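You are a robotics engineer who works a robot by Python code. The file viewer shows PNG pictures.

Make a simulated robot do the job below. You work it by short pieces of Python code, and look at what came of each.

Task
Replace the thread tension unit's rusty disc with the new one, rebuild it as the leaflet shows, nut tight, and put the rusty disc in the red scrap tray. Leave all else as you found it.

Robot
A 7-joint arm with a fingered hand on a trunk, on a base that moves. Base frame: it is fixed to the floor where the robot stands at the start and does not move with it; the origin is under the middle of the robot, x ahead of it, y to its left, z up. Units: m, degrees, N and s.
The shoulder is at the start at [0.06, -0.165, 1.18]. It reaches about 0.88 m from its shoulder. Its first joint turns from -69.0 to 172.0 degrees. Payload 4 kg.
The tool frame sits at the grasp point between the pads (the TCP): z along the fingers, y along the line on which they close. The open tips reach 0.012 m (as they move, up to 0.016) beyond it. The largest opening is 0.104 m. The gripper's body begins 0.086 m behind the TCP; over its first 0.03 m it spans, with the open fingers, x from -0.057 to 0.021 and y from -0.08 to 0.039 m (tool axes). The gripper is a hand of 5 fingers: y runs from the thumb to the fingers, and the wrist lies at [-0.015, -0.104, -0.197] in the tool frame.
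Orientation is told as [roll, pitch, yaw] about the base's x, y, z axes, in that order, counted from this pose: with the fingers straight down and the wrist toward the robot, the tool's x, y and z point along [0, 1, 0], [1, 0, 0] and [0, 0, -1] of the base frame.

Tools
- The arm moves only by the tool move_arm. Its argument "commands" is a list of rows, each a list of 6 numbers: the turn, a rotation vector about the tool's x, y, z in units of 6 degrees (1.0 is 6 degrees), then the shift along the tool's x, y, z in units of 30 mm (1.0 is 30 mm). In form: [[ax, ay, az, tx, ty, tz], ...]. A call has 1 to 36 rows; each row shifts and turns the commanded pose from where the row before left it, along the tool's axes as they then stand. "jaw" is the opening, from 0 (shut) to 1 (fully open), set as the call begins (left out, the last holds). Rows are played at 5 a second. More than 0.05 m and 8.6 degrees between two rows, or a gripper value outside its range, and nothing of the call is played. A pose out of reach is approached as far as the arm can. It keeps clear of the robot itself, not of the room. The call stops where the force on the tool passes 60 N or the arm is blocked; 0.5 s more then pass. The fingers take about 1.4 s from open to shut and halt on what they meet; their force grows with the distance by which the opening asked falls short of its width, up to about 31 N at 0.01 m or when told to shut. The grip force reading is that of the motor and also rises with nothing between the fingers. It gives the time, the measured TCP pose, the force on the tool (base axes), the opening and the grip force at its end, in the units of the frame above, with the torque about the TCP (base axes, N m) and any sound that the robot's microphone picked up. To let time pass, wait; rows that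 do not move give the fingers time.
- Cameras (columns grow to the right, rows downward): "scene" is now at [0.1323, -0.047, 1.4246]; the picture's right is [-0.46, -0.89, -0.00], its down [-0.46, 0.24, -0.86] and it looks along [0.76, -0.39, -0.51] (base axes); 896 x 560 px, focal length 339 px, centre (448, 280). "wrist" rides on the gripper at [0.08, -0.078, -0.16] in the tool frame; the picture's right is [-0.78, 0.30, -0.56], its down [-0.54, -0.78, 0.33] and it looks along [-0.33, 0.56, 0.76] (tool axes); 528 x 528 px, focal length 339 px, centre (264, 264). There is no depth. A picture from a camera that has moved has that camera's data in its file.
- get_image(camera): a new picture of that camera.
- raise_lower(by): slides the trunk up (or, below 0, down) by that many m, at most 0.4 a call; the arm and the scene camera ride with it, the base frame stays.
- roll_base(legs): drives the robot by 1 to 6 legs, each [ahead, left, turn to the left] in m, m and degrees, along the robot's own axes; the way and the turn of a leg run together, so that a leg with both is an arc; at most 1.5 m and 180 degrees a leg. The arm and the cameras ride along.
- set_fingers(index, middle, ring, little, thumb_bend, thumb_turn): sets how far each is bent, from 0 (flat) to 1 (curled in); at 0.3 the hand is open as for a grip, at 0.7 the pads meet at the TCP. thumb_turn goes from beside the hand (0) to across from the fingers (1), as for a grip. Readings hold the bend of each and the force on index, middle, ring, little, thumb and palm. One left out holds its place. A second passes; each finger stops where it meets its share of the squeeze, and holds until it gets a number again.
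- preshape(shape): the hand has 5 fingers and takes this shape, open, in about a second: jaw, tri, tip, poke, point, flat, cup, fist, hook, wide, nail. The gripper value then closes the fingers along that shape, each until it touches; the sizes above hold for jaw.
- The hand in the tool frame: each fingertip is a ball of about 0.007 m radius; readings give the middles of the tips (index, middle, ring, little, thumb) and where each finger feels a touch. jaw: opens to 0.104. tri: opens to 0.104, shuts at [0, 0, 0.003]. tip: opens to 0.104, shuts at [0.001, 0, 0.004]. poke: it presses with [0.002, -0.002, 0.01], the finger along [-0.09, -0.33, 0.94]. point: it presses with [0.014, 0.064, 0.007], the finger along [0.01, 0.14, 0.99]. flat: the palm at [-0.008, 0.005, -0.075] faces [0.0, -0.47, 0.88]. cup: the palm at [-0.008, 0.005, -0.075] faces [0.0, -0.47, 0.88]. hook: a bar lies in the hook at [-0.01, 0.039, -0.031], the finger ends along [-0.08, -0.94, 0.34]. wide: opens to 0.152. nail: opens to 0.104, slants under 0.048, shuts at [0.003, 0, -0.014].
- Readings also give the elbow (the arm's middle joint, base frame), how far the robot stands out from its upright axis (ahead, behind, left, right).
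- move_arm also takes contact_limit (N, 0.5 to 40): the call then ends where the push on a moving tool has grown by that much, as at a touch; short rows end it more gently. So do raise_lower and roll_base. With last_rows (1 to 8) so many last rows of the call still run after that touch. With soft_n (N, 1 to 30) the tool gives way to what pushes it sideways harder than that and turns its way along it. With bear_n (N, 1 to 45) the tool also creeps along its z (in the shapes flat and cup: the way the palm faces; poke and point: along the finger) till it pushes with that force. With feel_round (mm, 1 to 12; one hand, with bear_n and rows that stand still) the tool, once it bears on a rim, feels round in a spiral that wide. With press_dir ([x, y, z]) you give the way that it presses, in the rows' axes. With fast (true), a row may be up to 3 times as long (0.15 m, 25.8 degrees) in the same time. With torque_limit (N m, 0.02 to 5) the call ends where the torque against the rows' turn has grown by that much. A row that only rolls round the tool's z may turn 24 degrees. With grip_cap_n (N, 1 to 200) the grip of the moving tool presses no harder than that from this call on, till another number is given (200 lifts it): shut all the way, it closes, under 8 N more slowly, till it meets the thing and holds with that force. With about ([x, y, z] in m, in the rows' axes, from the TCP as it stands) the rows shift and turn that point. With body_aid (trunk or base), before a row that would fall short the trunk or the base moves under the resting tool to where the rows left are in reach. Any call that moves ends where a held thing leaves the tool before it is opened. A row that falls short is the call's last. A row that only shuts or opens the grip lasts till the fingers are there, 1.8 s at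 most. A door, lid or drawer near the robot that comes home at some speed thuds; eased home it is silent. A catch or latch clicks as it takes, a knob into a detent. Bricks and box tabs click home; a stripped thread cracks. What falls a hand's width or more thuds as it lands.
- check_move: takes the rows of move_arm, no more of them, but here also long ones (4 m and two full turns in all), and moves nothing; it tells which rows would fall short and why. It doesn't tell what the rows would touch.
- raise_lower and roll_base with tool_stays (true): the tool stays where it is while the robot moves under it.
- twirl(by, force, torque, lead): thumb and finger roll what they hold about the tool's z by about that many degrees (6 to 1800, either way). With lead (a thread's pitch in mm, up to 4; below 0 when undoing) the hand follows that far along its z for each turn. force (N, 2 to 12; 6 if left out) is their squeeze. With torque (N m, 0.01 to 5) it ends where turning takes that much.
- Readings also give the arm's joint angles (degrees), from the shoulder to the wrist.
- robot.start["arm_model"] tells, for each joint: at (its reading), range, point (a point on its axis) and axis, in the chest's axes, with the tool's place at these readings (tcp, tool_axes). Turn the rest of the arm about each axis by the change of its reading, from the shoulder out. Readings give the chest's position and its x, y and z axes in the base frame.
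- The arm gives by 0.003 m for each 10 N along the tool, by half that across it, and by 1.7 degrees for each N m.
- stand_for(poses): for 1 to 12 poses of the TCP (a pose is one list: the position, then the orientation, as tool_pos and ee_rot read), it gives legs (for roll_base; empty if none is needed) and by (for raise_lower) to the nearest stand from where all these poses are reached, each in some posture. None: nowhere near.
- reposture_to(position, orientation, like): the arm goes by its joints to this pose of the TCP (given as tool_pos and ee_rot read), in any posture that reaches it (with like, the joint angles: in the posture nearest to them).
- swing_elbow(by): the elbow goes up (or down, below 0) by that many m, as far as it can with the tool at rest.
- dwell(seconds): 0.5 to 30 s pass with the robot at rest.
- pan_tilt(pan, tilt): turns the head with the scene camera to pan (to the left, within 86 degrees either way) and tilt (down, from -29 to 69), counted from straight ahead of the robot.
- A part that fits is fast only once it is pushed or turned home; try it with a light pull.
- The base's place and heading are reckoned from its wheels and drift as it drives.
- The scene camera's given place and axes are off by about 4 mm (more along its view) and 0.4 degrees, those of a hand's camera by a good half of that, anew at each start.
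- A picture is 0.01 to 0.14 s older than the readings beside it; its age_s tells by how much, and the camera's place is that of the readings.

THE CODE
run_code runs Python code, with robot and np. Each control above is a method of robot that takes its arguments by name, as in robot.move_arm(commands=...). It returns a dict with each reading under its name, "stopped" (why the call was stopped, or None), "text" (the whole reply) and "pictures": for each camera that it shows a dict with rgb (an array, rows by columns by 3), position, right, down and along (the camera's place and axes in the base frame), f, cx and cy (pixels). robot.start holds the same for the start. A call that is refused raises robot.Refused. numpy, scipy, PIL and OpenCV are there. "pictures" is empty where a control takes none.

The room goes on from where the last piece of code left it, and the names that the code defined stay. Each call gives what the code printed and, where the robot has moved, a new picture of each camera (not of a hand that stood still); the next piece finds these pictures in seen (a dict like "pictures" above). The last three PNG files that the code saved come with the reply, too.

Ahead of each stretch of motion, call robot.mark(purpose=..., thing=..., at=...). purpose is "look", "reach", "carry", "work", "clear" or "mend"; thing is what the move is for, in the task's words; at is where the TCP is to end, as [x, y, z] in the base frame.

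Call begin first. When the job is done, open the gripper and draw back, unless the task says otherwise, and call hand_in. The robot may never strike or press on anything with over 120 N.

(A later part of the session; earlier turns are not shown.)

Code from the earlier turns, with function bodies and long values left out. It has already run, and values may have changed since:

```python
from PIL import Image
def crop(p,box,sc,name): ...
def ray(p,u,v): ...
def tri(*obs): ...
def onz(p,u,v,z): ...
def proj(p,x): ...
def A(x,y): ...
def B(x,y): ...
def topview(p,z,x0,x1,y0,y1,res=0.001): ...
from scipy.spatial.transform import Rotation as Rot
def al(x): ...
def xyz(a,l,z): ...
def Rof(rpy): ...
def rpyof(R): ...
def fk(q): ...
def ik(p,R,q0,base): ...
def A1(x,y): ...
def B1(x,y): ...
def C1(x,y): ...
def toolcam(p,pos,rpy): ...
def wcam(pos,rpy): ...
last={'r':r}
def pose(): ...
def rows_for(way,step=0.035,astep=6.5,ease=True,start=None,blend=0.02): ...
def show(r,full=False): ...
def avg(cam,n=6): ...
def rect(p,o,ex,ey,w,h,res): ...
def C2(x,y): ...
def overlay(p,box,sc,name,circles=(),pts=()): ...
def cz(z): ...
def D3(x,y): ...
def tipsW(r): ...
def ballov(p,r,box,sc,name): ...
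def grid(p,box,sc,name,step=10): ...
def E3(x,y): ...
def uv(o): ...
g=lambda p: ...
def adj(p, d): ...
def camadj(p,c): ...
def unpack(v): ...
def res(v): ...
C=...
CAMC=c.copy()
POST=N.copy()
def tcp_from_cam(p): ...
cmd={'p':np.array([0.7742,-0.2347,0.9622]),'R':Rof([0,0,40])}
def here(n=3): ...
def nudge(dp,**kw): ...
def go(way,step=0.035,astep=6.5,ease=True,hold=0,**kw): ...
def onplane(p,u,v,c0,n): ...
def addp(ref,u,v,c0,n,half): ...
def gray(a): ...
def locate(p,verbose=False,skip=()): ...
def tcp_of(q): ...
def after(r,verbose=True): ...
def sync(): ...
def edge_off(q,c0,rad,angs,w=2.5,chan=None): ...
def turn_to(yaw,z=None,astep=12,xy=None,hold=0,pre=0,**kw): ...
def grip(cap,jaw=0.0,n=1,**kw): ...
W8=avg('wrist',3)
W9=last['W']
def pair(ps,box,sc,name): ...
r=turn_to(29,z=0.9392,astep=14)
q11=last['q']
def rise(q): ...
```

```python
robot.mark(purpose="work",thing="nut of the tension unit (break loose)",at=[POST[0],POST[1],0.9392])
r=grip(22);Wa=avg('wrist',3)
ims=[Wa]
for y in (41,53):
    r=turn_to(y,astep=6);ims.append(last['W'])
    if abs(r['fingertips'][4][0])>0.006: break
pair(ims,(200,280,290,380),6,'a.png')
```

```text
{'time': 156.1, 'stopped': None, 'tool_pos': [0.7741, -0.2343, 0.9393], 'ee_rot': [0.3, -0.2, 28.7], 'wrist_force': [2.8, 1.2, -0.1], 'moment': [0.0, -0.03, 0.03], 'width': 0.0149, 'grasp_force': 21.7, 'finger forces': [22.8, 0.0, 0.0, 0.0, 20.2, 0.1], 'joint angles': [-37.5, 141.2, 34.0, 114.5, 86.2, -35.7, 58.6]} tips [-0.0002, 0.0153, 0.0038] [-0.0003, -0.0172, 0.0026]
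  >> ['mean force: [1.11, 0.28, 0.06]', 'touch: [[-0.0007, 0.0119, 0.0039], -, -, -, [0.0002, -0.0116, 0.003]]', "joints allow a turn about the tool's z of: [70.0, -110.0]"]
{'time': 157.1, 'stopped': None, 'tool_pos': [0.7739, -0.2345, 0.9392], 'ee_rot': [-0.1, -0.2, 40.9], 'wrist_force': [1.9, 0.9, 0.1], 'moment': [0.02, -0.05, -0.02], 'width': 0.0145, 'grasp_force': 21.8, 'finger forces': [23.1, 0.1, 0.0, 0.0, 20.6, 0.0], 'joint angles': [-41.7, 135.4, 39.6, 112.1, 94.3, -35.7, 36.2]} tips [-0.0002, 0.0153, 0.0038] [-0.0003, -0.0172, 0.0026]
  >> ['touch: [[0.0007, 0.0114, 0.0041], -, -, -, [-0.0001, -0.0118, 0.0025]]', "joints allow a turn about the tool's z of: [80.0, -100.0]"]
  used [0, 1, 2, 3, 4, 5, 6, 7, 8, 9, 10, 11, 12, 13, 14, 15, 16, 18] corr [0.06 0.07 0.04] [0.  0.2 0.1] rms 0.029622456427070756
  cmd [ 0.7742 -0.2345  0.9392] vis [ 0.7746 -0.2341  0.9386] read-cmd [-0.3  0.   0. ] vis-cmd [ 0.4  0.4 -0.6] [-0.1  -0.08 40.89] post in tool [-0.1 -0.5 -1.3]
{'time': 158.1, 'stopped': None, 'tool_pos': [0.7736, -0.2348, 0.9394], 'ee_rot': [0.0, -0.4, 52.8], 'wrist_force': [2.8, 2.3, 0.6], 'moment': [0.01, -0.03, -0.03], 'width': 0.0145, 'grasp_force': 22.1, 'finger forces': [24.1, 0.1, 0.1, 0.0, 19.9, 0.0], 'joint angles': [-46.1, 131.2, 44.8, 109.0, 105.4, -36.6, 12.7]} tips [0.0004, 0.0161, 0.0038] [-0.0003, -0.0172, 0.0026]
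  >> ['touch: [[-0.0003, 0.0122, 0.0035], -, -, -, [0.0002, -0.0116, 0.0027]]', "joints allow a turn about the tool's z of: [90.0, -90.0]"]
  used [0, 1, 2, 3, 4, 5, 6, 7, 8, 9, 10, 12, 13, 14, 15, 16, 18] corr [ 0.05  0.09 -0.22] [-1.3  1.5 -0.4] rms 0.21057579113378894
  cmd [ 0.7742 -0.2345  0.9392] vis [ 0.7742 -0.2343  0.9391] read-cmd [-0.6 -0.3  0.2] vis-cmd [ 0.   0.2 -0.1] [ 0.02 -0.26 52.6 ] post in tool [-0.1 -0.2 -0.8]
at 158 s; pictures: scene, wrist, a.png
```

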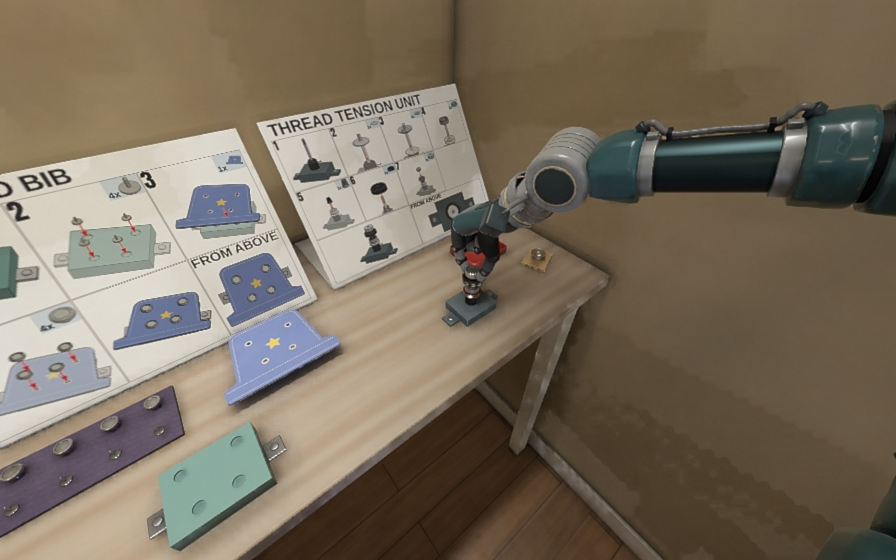

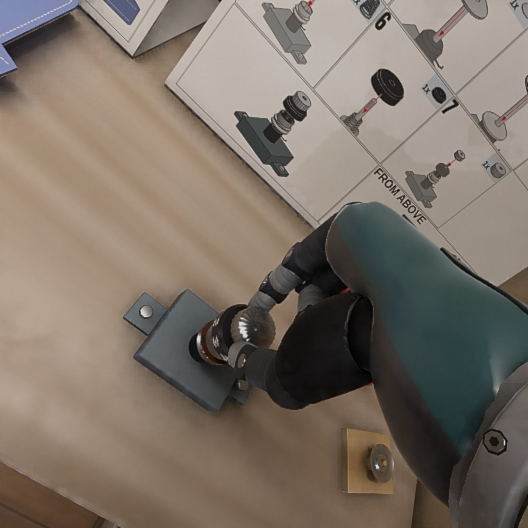

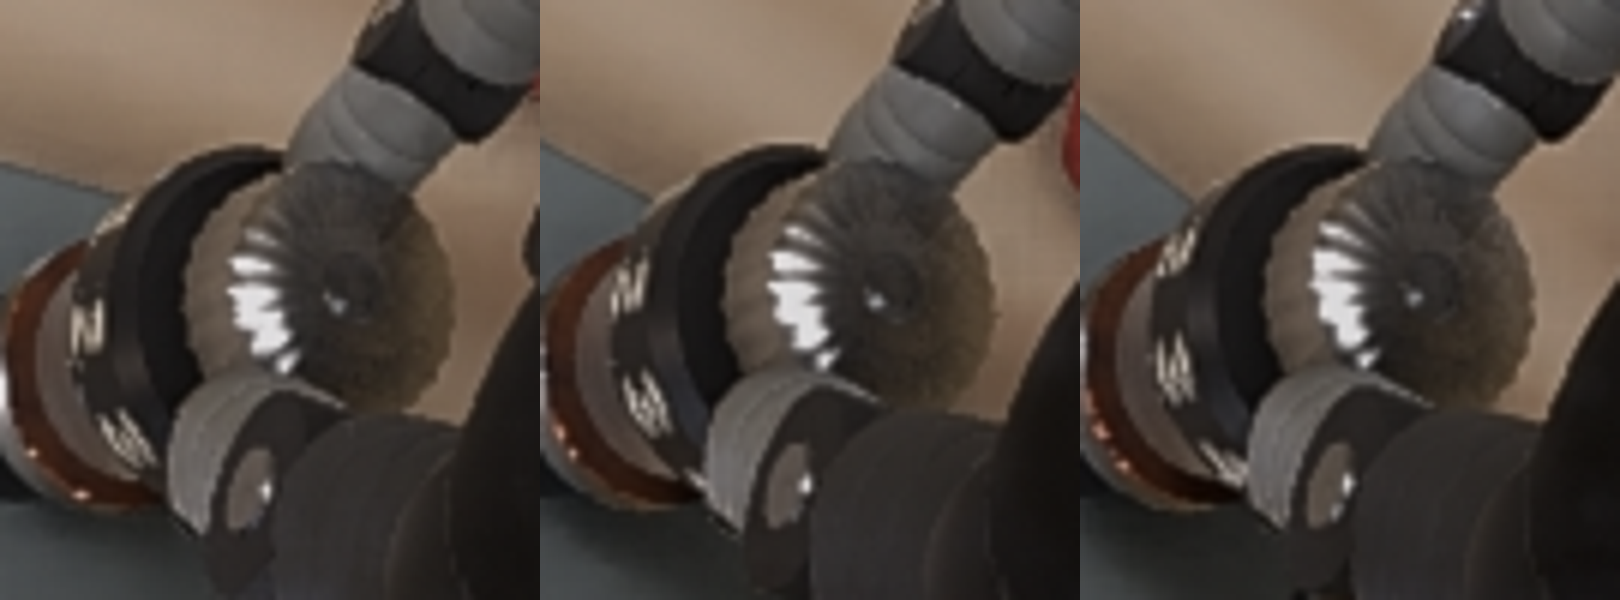

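```python
robot.mark(purpose="work",thing="nut of the tension unit (undo)",at=[POST[0],POST[1],0.9397])
r=turn_to(90,astep=9,z=0.9394);print(r['fingertips'])
r=show(robot.move_arm(commands=[[0]*6],jaw=0.34))
r=turn_to(-20,astep=16,z=0.9395)
r=grip(14)
r=turn_to(35,astep=11,z=0.9396);rise(last['q']);Wb=last['W']
overlay(last['q'],(190,290,290,380),10,'a.png',C)
```

```text
{'time': 159.5, 'stopped': None, 'tool_pos': [0.7741, -0.2346, 0.9391], 'ee_rot': [-0.2, -0.3, 89.8], 'wrist_force': [1.4, -0.2, 0.6], 'moment': [0.0, 0.01, 0.02], 'width': 0.0144, 'grasp_force': 21.9, 'finger forces': [21.6, 0.1, 0.0, 0.1, 21.9, 0.0], 'joint angles': [-58.9, 130.7, 57.6, 94.3, 136.0, -52.8, -47.9]} tips [-0.0005, 0.0148, 0.0042] [-0.0003, -0.0172, 0.0026]
  >> ['touch: [[-0.0004, 0.0114, 0.0043], -, -, -, [-0.0002, -0.0132, 0.0031]]', "joints allow a turn about the tool's z of: [50.0, -50.0]"]
  used [1, 2, 3, 8, 18] corr [ 0.24  0.09 -0.44] [-0.2  1.4  0.4] rms 0.17857774340315488
  cmd [ 0.7742 -0.2345  0.9394] vis [ 0.7739 -0.2345  0.9392] read-cmd [-0.1 -0.1 -0.3] vis-cmd [-0.3  0.1 -0.2] [-0.05 -0.59 89.28] post in tool [-0.3 -0.1 -0.8]
[[-0.0005, 0.0148, 0.0042], [-0.0078, -0.0029, -0.0592], [-0.0244, -0.0027, -0.0663], [-0.037, -0.0048, -0.0705], [-0.0003, -0.0172, 0.0026]]
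{'time': 161.0, 'stopped': None, 'tool_pos': [0.7731, -0.2352, 0.9385], 'ee_rot': [-0.2, -0.3, 89.8], 'wrist_force': [0.0, 0.9, 0.5], 'moment': [0.01, 0.0, 0.0], 'width': 0.0368, 'grasp_force': 0.1, 'finger forces': [0.0, 0.0, 0.0, 0.0, 0.1, 0.1], 'joint angles': [-58.9, 130.7, 57.6, 94.4, 135.9, -52.8, -47.8]} tips [0.0007, 0.0248, 0.0047] [0.0001, -0.0265, 0.0036]
  >> ['mean force: [0.53, -0.33, -0.19]', "joints allow a turn about the tool's z of: [50.0, -50.0]"]
{'time': 163.1, 'stopped': None, 'tool_pos': [0.775, -0.2354, 0.939], 'ee_rot': [0.2, -0.3, -20.1], 'wrist_force': [0.0, -0.6, 0.4], 'moment': [0.0, 0.0, 0.01], 'width': 0.0366, 'grasp_force': 0.1, 'finger forces': [0.0, 0.2, 0.0, 0.0, 0.0, 0.0], 'joint angles': [-50.4, 146.7, 52.9, 111.9, 79.0, -77.2, 109.7]} tips [0.0007, 0.0248, 0.0047] [0.0001, -0.0265, 0.0036]
  >> ["joints allow a turn about the tool's z of: [20.0, -160.0]"]
  used [1, 4] corr [-0.02  0.03  0.04] [-0.4 -1.2 -3. ] rms 0.4277662885427904
  cmd [ 0.7742 -0.2345  0.9395] vis [ 0.7745 -0.2354  0.9351] read-cmd [ 0.8 -0.9 -0.5] vis-cmd [ 0.2 -0.9 -4.4] [  0.25  -0.2  -20.22] post in tool [ 0.8 -0.5 -4.8]
{'time': 164.8, 'stopped': None, 'tool_pos': [0.7748, -0.2356, 0.9389], 'ee_rot': [0.2, -0.3, -19.9], 'wrist_force': [2.2, -0.8, -0.3], 'moment': [0.0, -0.06, -0.02], 'width': 0.0202, 'grasp_force': 14.2, 'finger forces': [13.7, 0.0, 0.0, 0.0, 11.2, 0.0], 'joint angles': [-50.3, 146.8, 52.8, 112.0, 79.0, -77.1, 109.5]} tips [0.0001, 0.0175, 0.0035] [0.0003, -0.0169, 0.0024]
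  >> ['mean force: [1.29, -0.34, -0.05]', 'touch: [[0.0011, 0.0135, 0.0042], -, -, -, [0.0002, -0.0127, 0.0027]]', "joints allow a turn about the tool's z of: [20.0, -160.0]"]
{'time': 166.5, 'stopped': None, 'tool_pos': [0.7748, -0.2352, 0.9392], 'ee_rot': [0.0, -0.2, 35.1], 'wrist_force': [1.3, -1.4, 0.9], 'moment': [0.0, -0.04, 0.01], 'width': 0.0198, 'grasp_force': 13.9, 'finger forces': [13.3, 0.1, 0.0, 0.0, 11.8, 0.0], 'joint angles': [-50.9, 129.9, 53.2, 113.5, 83.4, -47.3, 46.5]} tips [0.0008, 0.0161, 0.0035] [-0.0001, -0.0171, 0.0023]
  >> ['touch: [[0.0011, 0.0117, 0.0046], -, -, -, [-0.0016, -0.0113, 0.0028]]', "joints allow a turn about the tool's z of: [70.0, -100.0]"]
  used [0, 1, 2, 3, 4, 5, 6, 7, 9, 10, 11, 12, 13, 14, 16, 18, 19] corr [-0.02  0.07 -0.06] [-0.5  0.4 -0.7] rms 0.10953597842202256
  cmd [ 0.7742 -0.2345  0.9396] vis [ 0.7745 -0.2346  0.938 ] read-cmd [ 0.6 -0.7 -0.4] vis-cmd [ 0.2 -0.1 -1.6] [-0.   -0.33 35.07] post in tool [ 0.2 -0.2 -2. ]
-10 0.16 0.77 -0.31
at 167 s; pictures: scene, wrist, a.png
```

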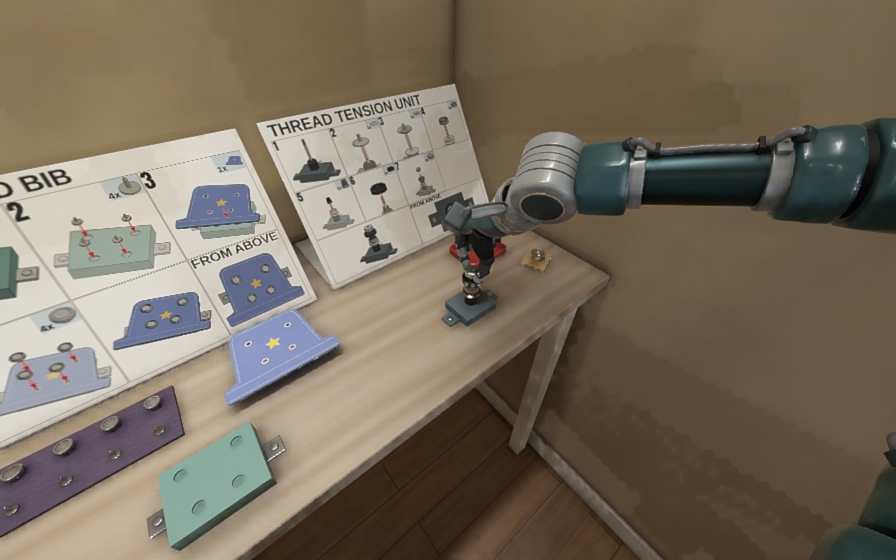

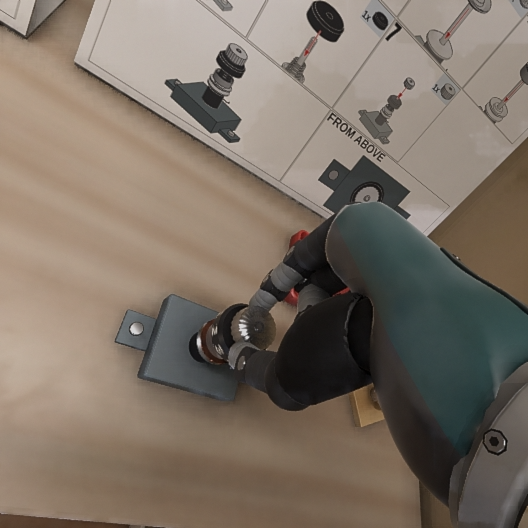

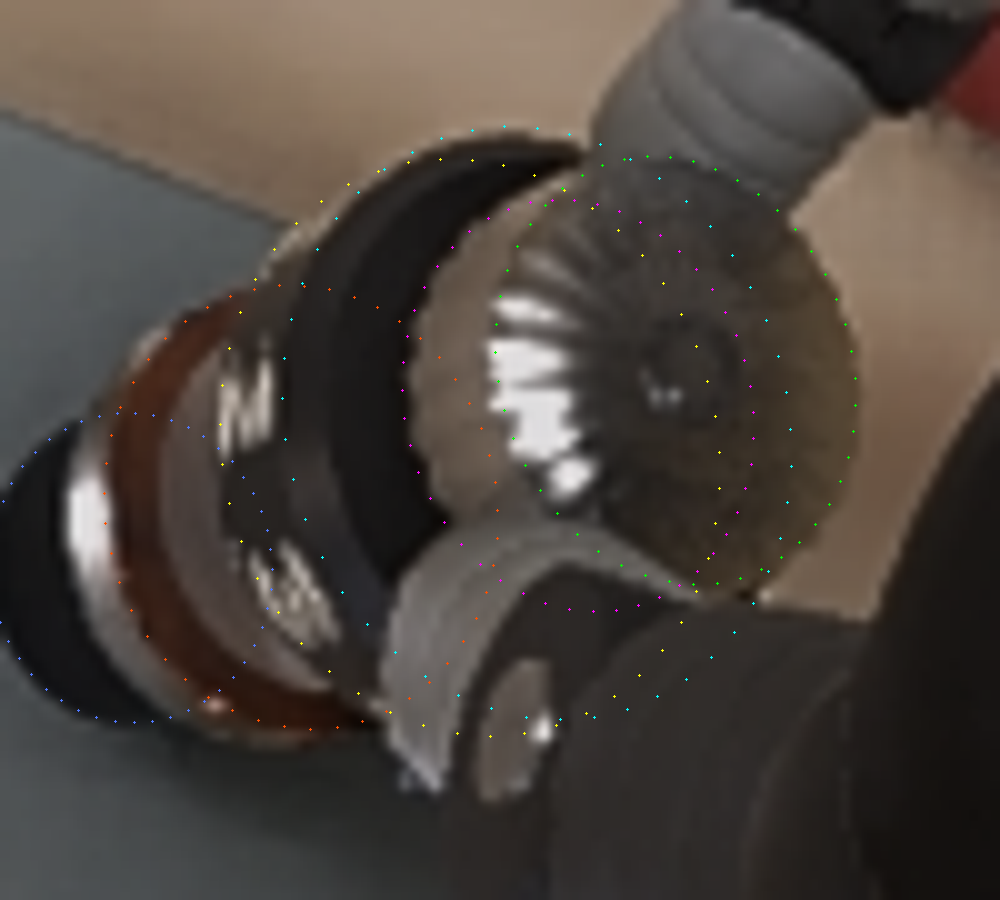

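```python
import io,contextlib
def quiet(f,*a,**k):
    with contextlib.redirect_stdout(io.StringIO()): return f(*a,**k)
def brief(tag,r): print(tag,'t',r['time'],'pos',r['tool_pos'],'yaw',r['ee_rot'][2],'F',r.get('mean force',r['wrist_force']),'M',r['moment'][2],'w',r['width'],'ff',r['finger forces'][0],r['finger forces'][4],'thumb',r['fingertips'][4],'stop',r['stopped'])
zg=0.9396;shots=[]
r=quiet(turn_to,90,astep=11,z=zg+0.0016,hold=3);brief('end',r);shots.append(last['W']);rise(camadj(last['W'],CAMC))
def stroke():
    global zg,r
    quiet(lambda:show(robot.move_arm(commands=[[0]*6],jaw=0.32)))
    r=quiet(turn_to,-20,astep=16,z=zg)
    r=quiet(grip,14);brief(' grip',r)
    r=quiet(turn_to,92,astep=11,z=zg+0.0018,hold=3);brief('end',r);shots.append(last['W']);rise(camadj(last['W'],CAMC))
    return r
for i in range(3):
    if r['mean force'][2]>-0.8 or abs(r['fingertips'][4][0])>0.004: break
    zg+=0.0002;stroke()
pair([shots[0],shots[-1]],(190,280,290,380),8,'a.png')
```

```text
end t 168.5 pos [0.7736, -0.2357, 0.9398] yaw 90.0 F [-0.65, -1.03, -0.68] M -0.01 w 0.0193 ff 4.6 6.6 thumb [0.0003, -0.0194, 0.0033] stop None
45 -0.08 0.25 -1.47
at 169 s; pictures: scene, wrist, a.png
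```

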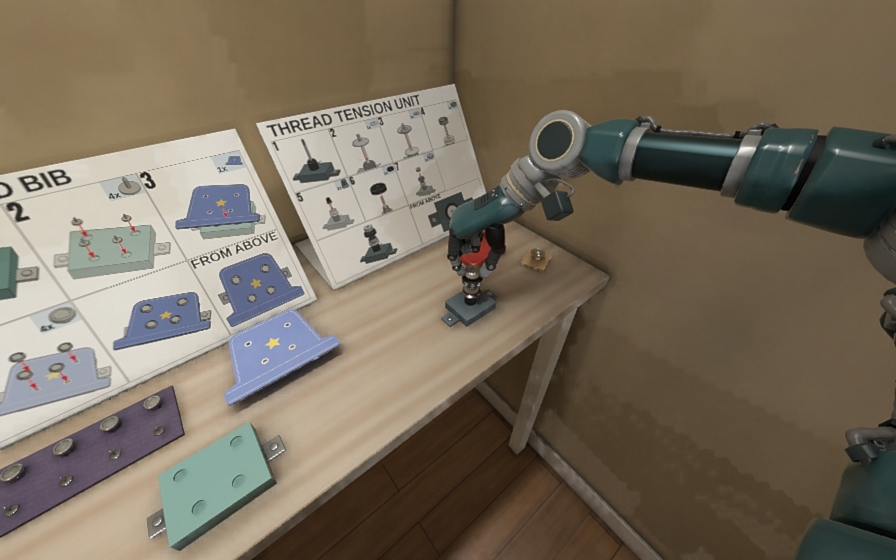

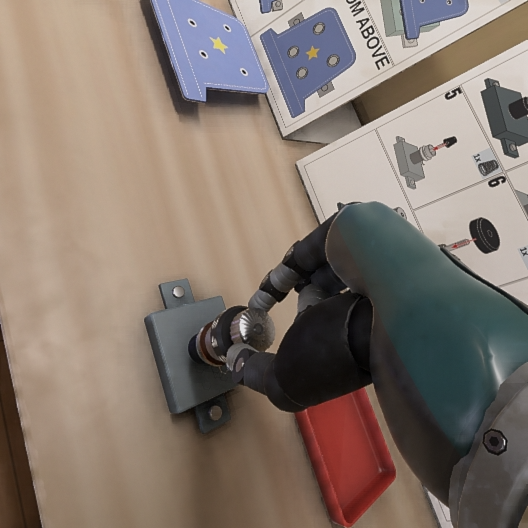

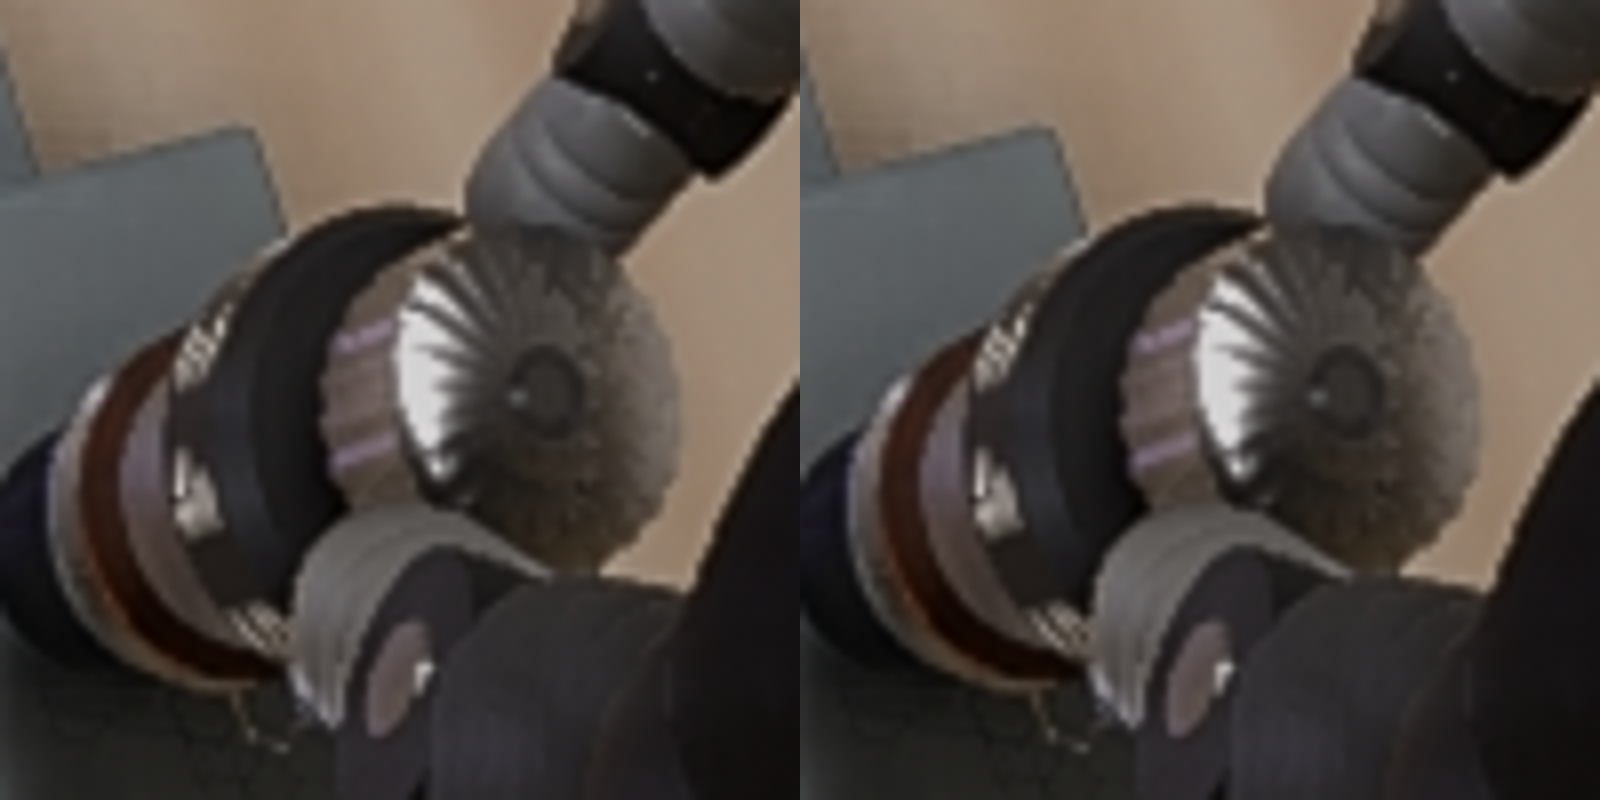

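```python
def stroke(dz=0.0004,cap=14):
    global zg,r
    quiet(lambda:show(robot.move_arm(commands=[[0]*6],jaw=0.32)))
    r=quiet(turn_to,-20,astep=16,z=zg)
    r=quiet(grip,cap);brief(' grip',r)
    r=quiet(turn_to,92,astep=11,z=zg+dz,hold=2);brief('end',r);shots.append(last['W']);rise(camadj(last['W'],CAMC))
    return r
zg=0.9398
for i in range(3):
    zg+=0.0003;stroke(0.0008)
    if abs(r['fingertips'][4][0])>0.004: break
pair([shots[0],shots[-1]],(190,280,290,380),8,'a.png')
```

```text
grip t 173.6 pos [0.775, -0.235, 0.9397] yaw -19.9 F [1.11, -0.18, 0.09] M 0.01 w 0.0192 ff 15.0 12.4 thumb [-0.0003, -0.0164, 0.0028] stop None
end t 176.7 pos [0.7736, -0.2341, 0.9405] yaw 92.0 F [2.65, -1.88, -0.04] M -0.03 w 0.0185 ff 11.7 13.8 thumb [0.0003, -0.018, 0.0029] stop None
47 -1.18 -0.0 -1.68
 grip t 181.5 pos [0.7743, -0.2355, 0.9395] yaw -20.0 F [0.08, -0.25, 0.03] M -0.02 w 0.0205 ff 9.2 9.2 thumb [0.0, -0.0162, 0.0034] stop None
end t 184.5 pos [0.7759, -0.2361, 0.9392] yaw 91.9 F [1.99, -2.19, 0.13] M -0.01 w 0.0185 ff 11.2 13.3 thumb [0.0007, -0.0168, 0.0039] stop None
47 -1.65 -1.15 -1.35
 grip t 190.1 pos [0.7754, -0.234, 0.9396] yaw -20.1 F [0.65, 0.06, 0.25] M 0.03 w 0.0208 ff 10.2 8.5 thumb [0.0, -0.0182, 0.0029] stop None
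end t 193.0 pos [0.7749, -0.235, 0.9396] yaw 92.0 F [-3.54, -0.96, -0.23] M -0.02 w 0.0188 ff 12.2 13.7 thumb [0.0011, -0.0173, 0.0024] stop None
47 0.44 1.34 -0.89
at 193 s; pictures: scene, wrist, a.png
```

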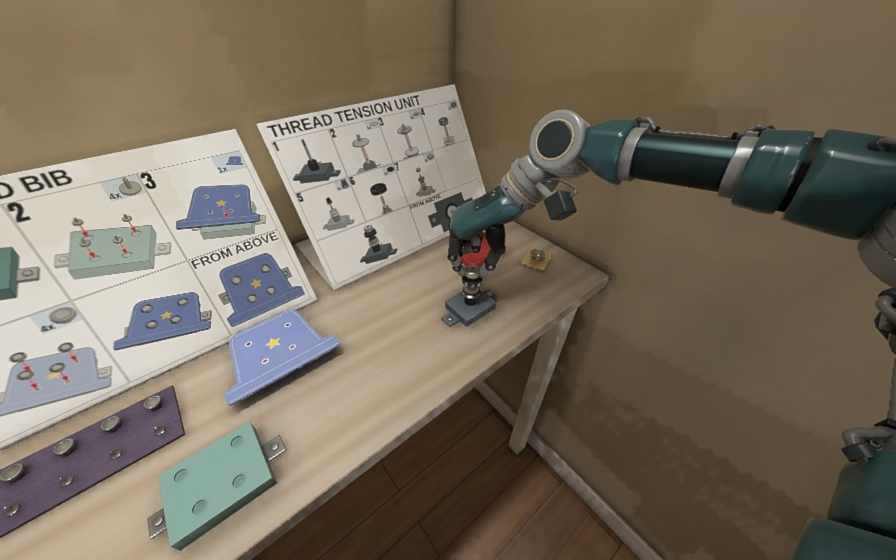

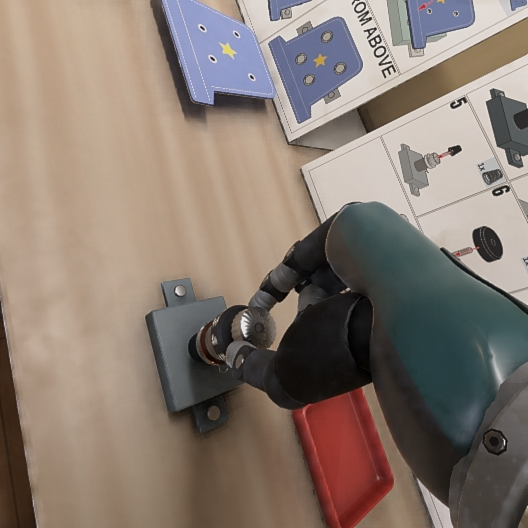

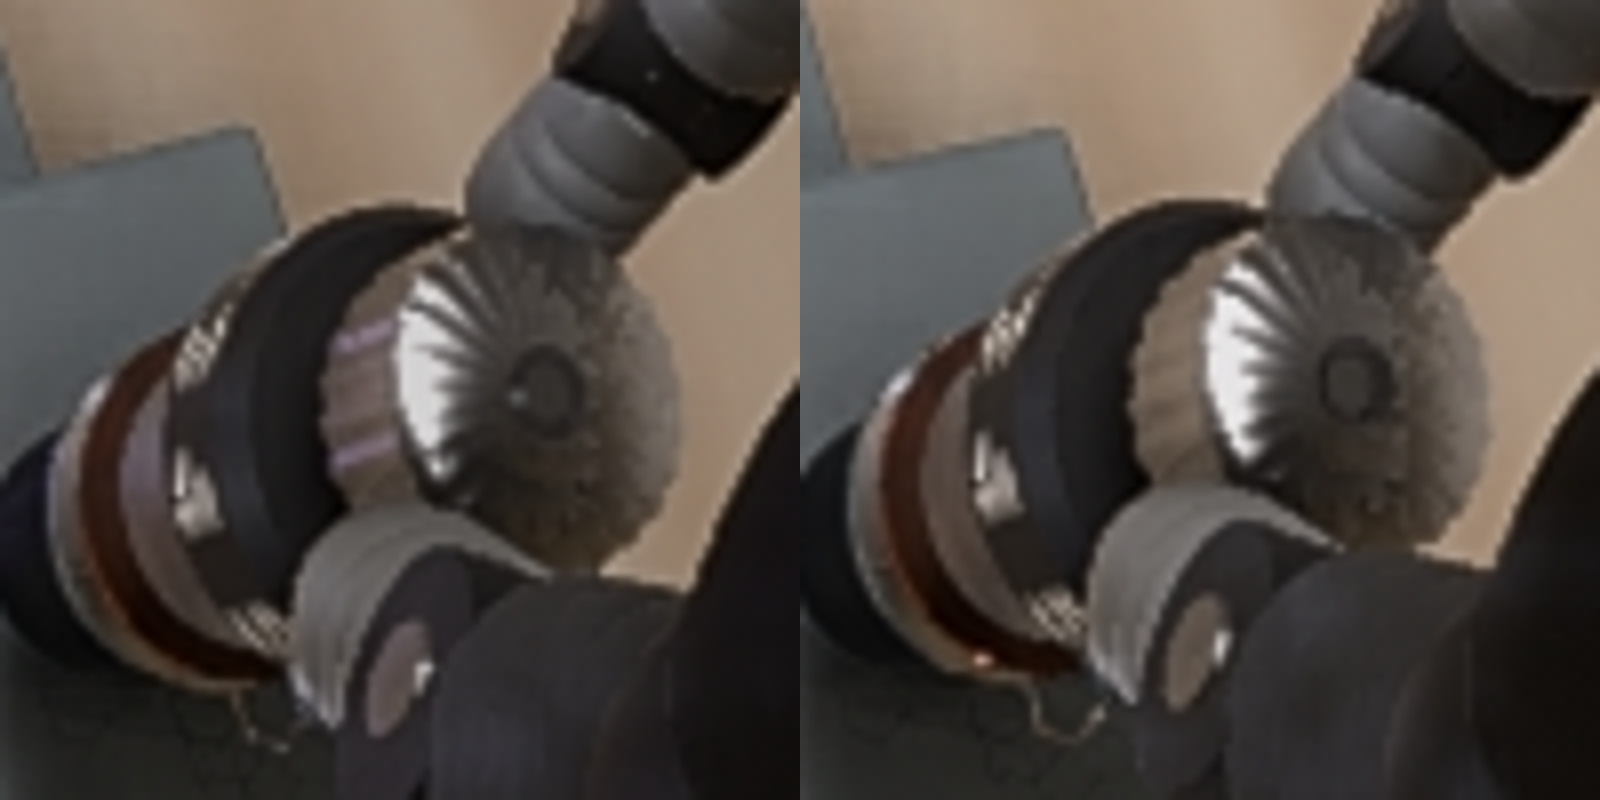

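```python
r=quiet(go,[(cmd['p']+[0,0,0.003],None)],hold=3);brief('pull',r);print(cmd['p'],tcp_from_cam(last['W'])[0]);shots.append(last['W']);rise(camadj(last['W'],CAMC))
pair([shots[-2],shots[-1]],(190,280,290,380),8,'a.png')
```

```text
pull t 194.0 pos [0.7749, -0.235, 0.9401] yaw 92.0 F [-3.63, -1.06, -2.73] M 0.01 w 0.0188 ff 12.0 13.4 thumb [0.0011, -0.0173, 0.0024] stop None
[ 0.7742 -0.2345  0.9445] [ 0.7739 -0.235   0.94  ]
46 0.47 1.19 -1.07
at 194 s; pictures: scene, wrist, a.png
```

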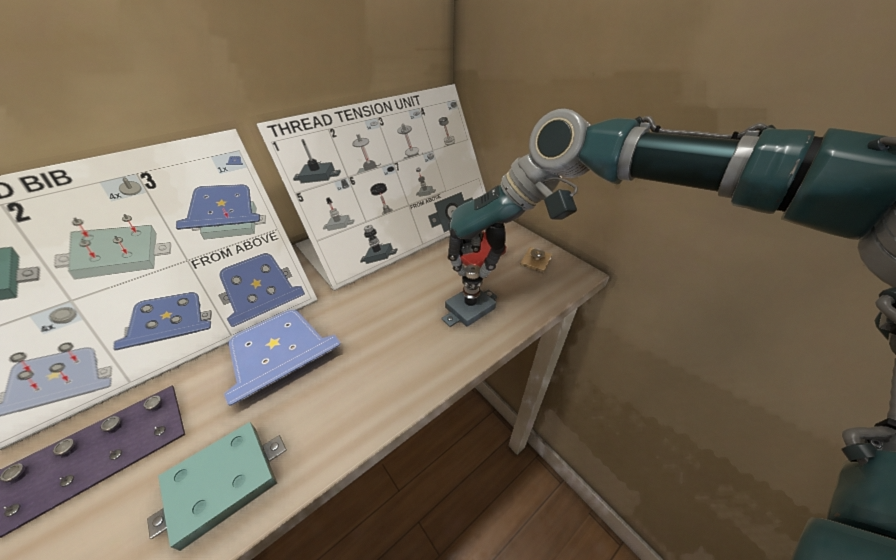

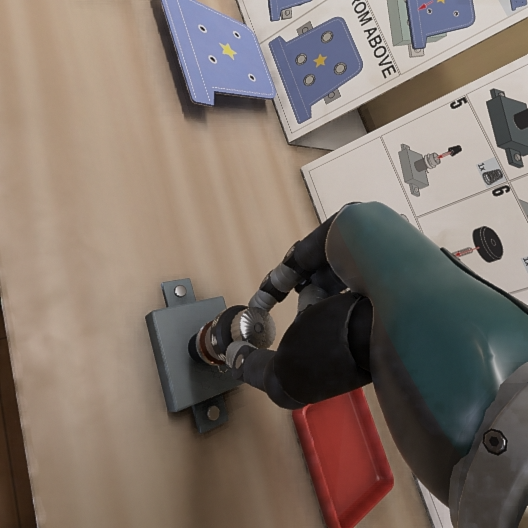

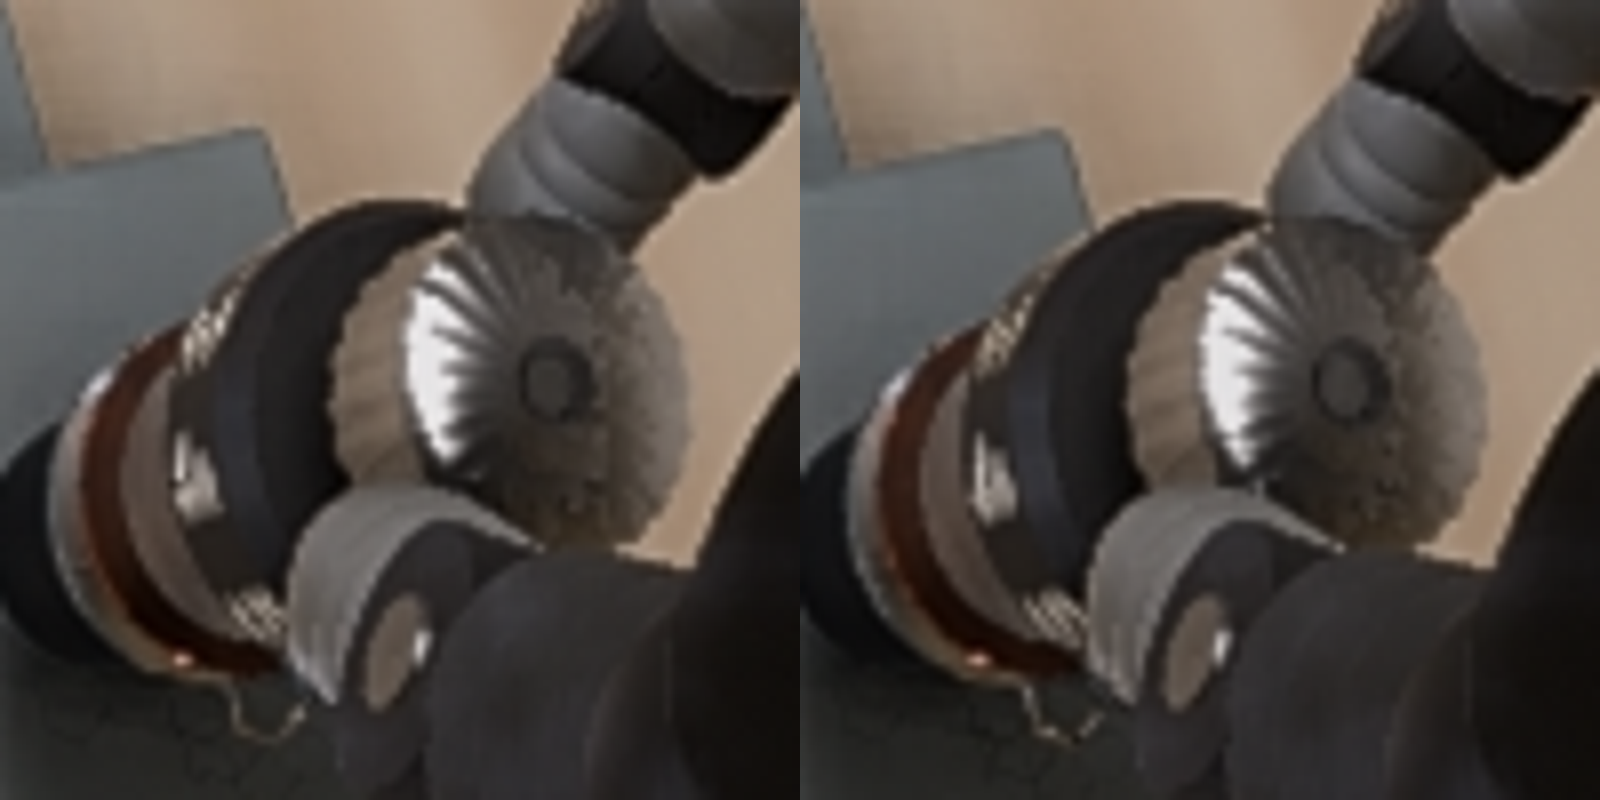

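```python
def yaw_rows(y0,y1,dz=0,astep=16,dxy=(0,0),lead_in=(0.35,0.7)):
    n=int(np.ceil(abs(y1-y0)/astep))+1
    w=np.ones(n);w[:len(lead_in)]=lead_in;w[-1]=0.5;w/=w.sum()
    rows=[];y=y0
    for f in w:
        R=Rof([0,0,y]);rows.append([0,0,float(-f*(y1-y0)/6)]+[float(x) for x in R.T@np.array([dxy[0]*f,dxy[1]*f,dz*f])/0.03]);y+=f*(y1-y0)
    return rows
def play(rows,**kw):
    r=robot.move_arm(commands=rows,**kw);last['r']=r
    for w in rows:
        cmd['p']=cmd['p']+cmd['R']@np.array(w[3:])*0.03;cmd['R']=cmd['R']@Rot.from_rotvec(np.radians(np.array(w[:3])*6)).as_matrix()
    return r
Z6=[0]*6
def yawnow(): return rpyof(cmd['R'])[2]
total=61+55+55+336
def undo_stroke(pull=0.003,cap=13):
    global r,zg,total
    r=play([Z6]+yaw_rows(yawnow(),-20,zg-cmd['p'][2],astep=20),jaw=0.33)
    pb=np.array(r['tool_pos']);eb=(pb-cmd['p'])*1000
    r=play([Z6]+yaw_rows(-20,98,0.0004,astep=14)+[[0,0,0,0,0,-pull/0.03],Z6,Z6],jaw=0,grip_cap_n=cap);total+=118
    W=avg('wrist',3);shots.append(W);last['W']=W
    print('back err',eb.round(1),end=' ');brief('end',r);zg+=0.0003
    return r
robot.mark(purpose="work",thing="nut of the tension unit (undo)",at=[POST[0],POST[1],0.944])
zg=0.9405
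for i in range(4):
    r=undo_stroke()
    if r['stopped'] or r['mean force'][2]>-1.0 or abs(r['fingertips'][4][0])>0.004: break
print(total)
pair([shots[-4],shots[-1]],(190,280,290,380),8,'a.png')
```

```text
back err [ 0.5 -1.8 -0.3] end t 201.8 pos [0.7745, -0.236, 0.9407] yaw 97.6 F [1.02, 0.24, -3.17] M 0.0 w 0.018 ff 11.6 11.9 thumb [0.0, -0.0181, 0.0028] stop None
back err [ 0.6 -1.4 -1.1] end t 209.6 pos [0.775, -0.2364, 0.94] yaw 97.8 F [-0.1, -2.06, -2.68] M -0.01 w 0.021 ff 10.9 12.7 thumb [0.0016, -0.0173, 0.0026] stop None
back err [ 1.3 -0.7 -1. ] end t 216.6 pos [0.7763, -0.236, 0.9406] yaw 97.9 F [0.41, -2.36, -3.89] M -0.03 w 0.0192 ff 10.6 12.9 thumb [0.0008, -0.0176, 0.0026] stop None
back err [-0.1 -0.7 -2.1] end t 223.9 pos [0.7756, -0.234, 0.9397] yaw 97.7 F [1.68, -0.42, -3.91] M -0.03 w 0.0208 ff 11.2 11.5 thumb [0.0011, -0.0164, 0.003] stop None
979
at 224 s; pictures: scene, wrist, a.png
```

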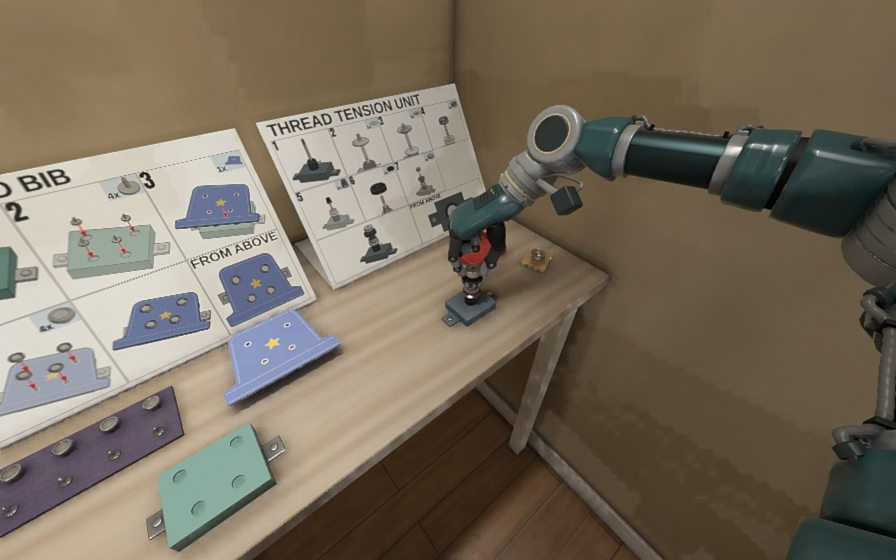

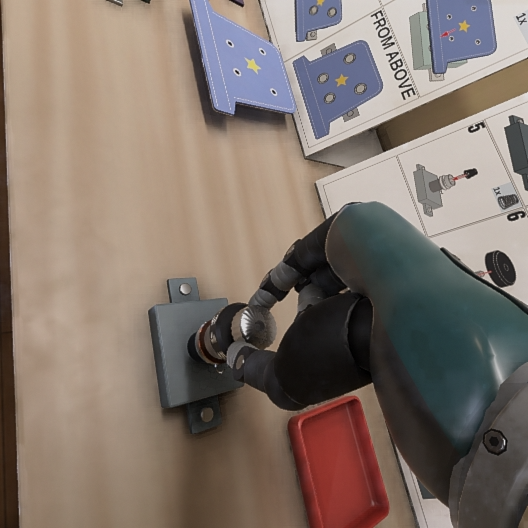

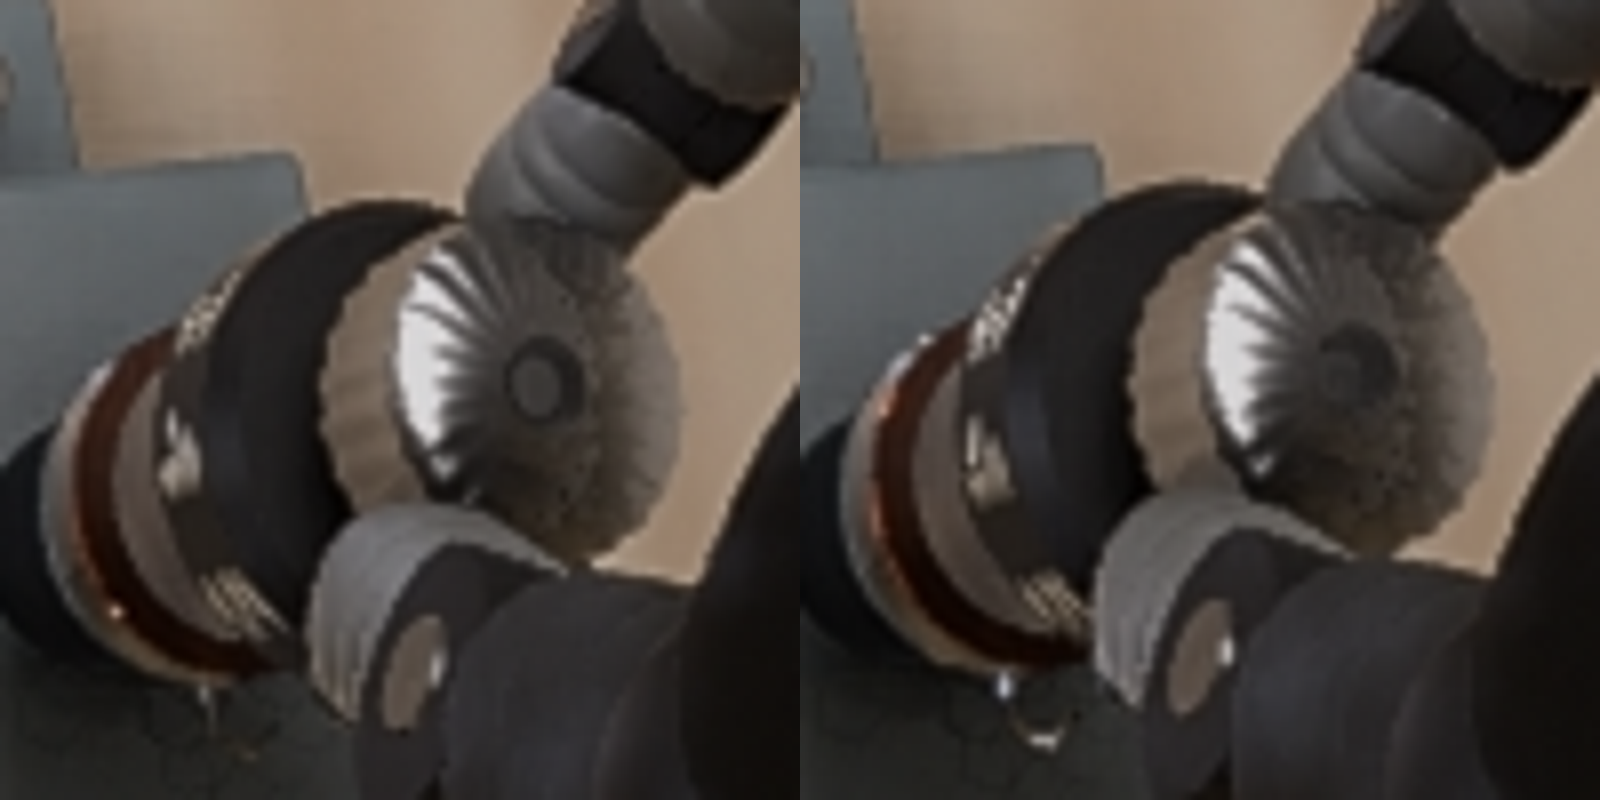

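```python
def undo_stroke(pull=0.003,cap=13):
    global r,zg,total
    r=play([Z6]+yaw_rows(yawnow(),-20,zg-cmd['p'][2],astep=20,dxy=POST[:2]-cmd['p'][:2]),jaw=0.33)
    pb=(np.array(r['tool_pos'])+tcp_from_cam(robot.get_image(camera='wrist')['pictures']['wrist'])[0])/2;eb=(pb-cmd['p'])*1000
    r=play([Z6]+yaw_rows(-20,98,0.0004,astep=14)+[[0,0,0,0,0,-pull/0.03],Z6,Z6],jaw=0,grip_cap_n=cap);total+=118
    cmd['p']+=eb/1000*np.array([0.3,0.3,0.6])
    W=avg('wrist',3);shots.append(W);last['W']=W
    print('zg',round(zg,4),'back err',eb.round(1),end=' ');brief('end',r);zg+=0.0003
    return r
cmd['p']+=np.array([0.0004,-0.0006,-0.0012]);zg=0.9412
for i in range(5):
    r=undo_stroke()
    if r['stopped'] or r['mean force'][2]>-1.2 or abs(r['fingertips'][4][0])>0.004: break
print(total)
pair([shots[-6],shots[-1]],(190,280,290,380),8,'a.png')
```

```text
zg 0.9412 back err [ 1.6  0.2 -1.2] end t 231.3 pos [0.7736, -0.2353, 0.9412] yaw 98.1 F [-2.41, -1.76, -4.75] M -0.03 w 0.0228 ff 10.0 11.6 thumb [0.003, -0.0163, 0.0026] stop None
zg 0.9415 back err [ 0.5 -1.2 -0.6] end t 239.2 pos [0.7745, -0.2347, 0.9414] yaw 98.1 F [1.23, -2.82, -3.1] M -0.02 w 0.0218 ff 8.0 11.7 thumb [0.0004, -0.0172, 0.0033] stop None
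zg 0.9418 back err [-0.1 -0.  -1.3] end t 247.1 pos [0.7753, -0.2351, 0.9416] yaw 97.5 F [2.25, -3.39, -3.75] M 0.0 w 0.0205 ff 8.7 13.0 thumb [0.0018, -0.0171, 0.003] stop None
zg 0.9421 back err [ 0.7 -0.8 -1.6] end t 254.5 pos [0.7759, -0.2344, 0.9434] yaw 97.6 F [0.02, -2.38, -0.77] M -0.01 w 0.0197 ff 10.9 12.9 thumb [0.0001, -0.0181, 0.0039] stop None
1451
at 255 s; pictures: scene, wrist, a.png
```

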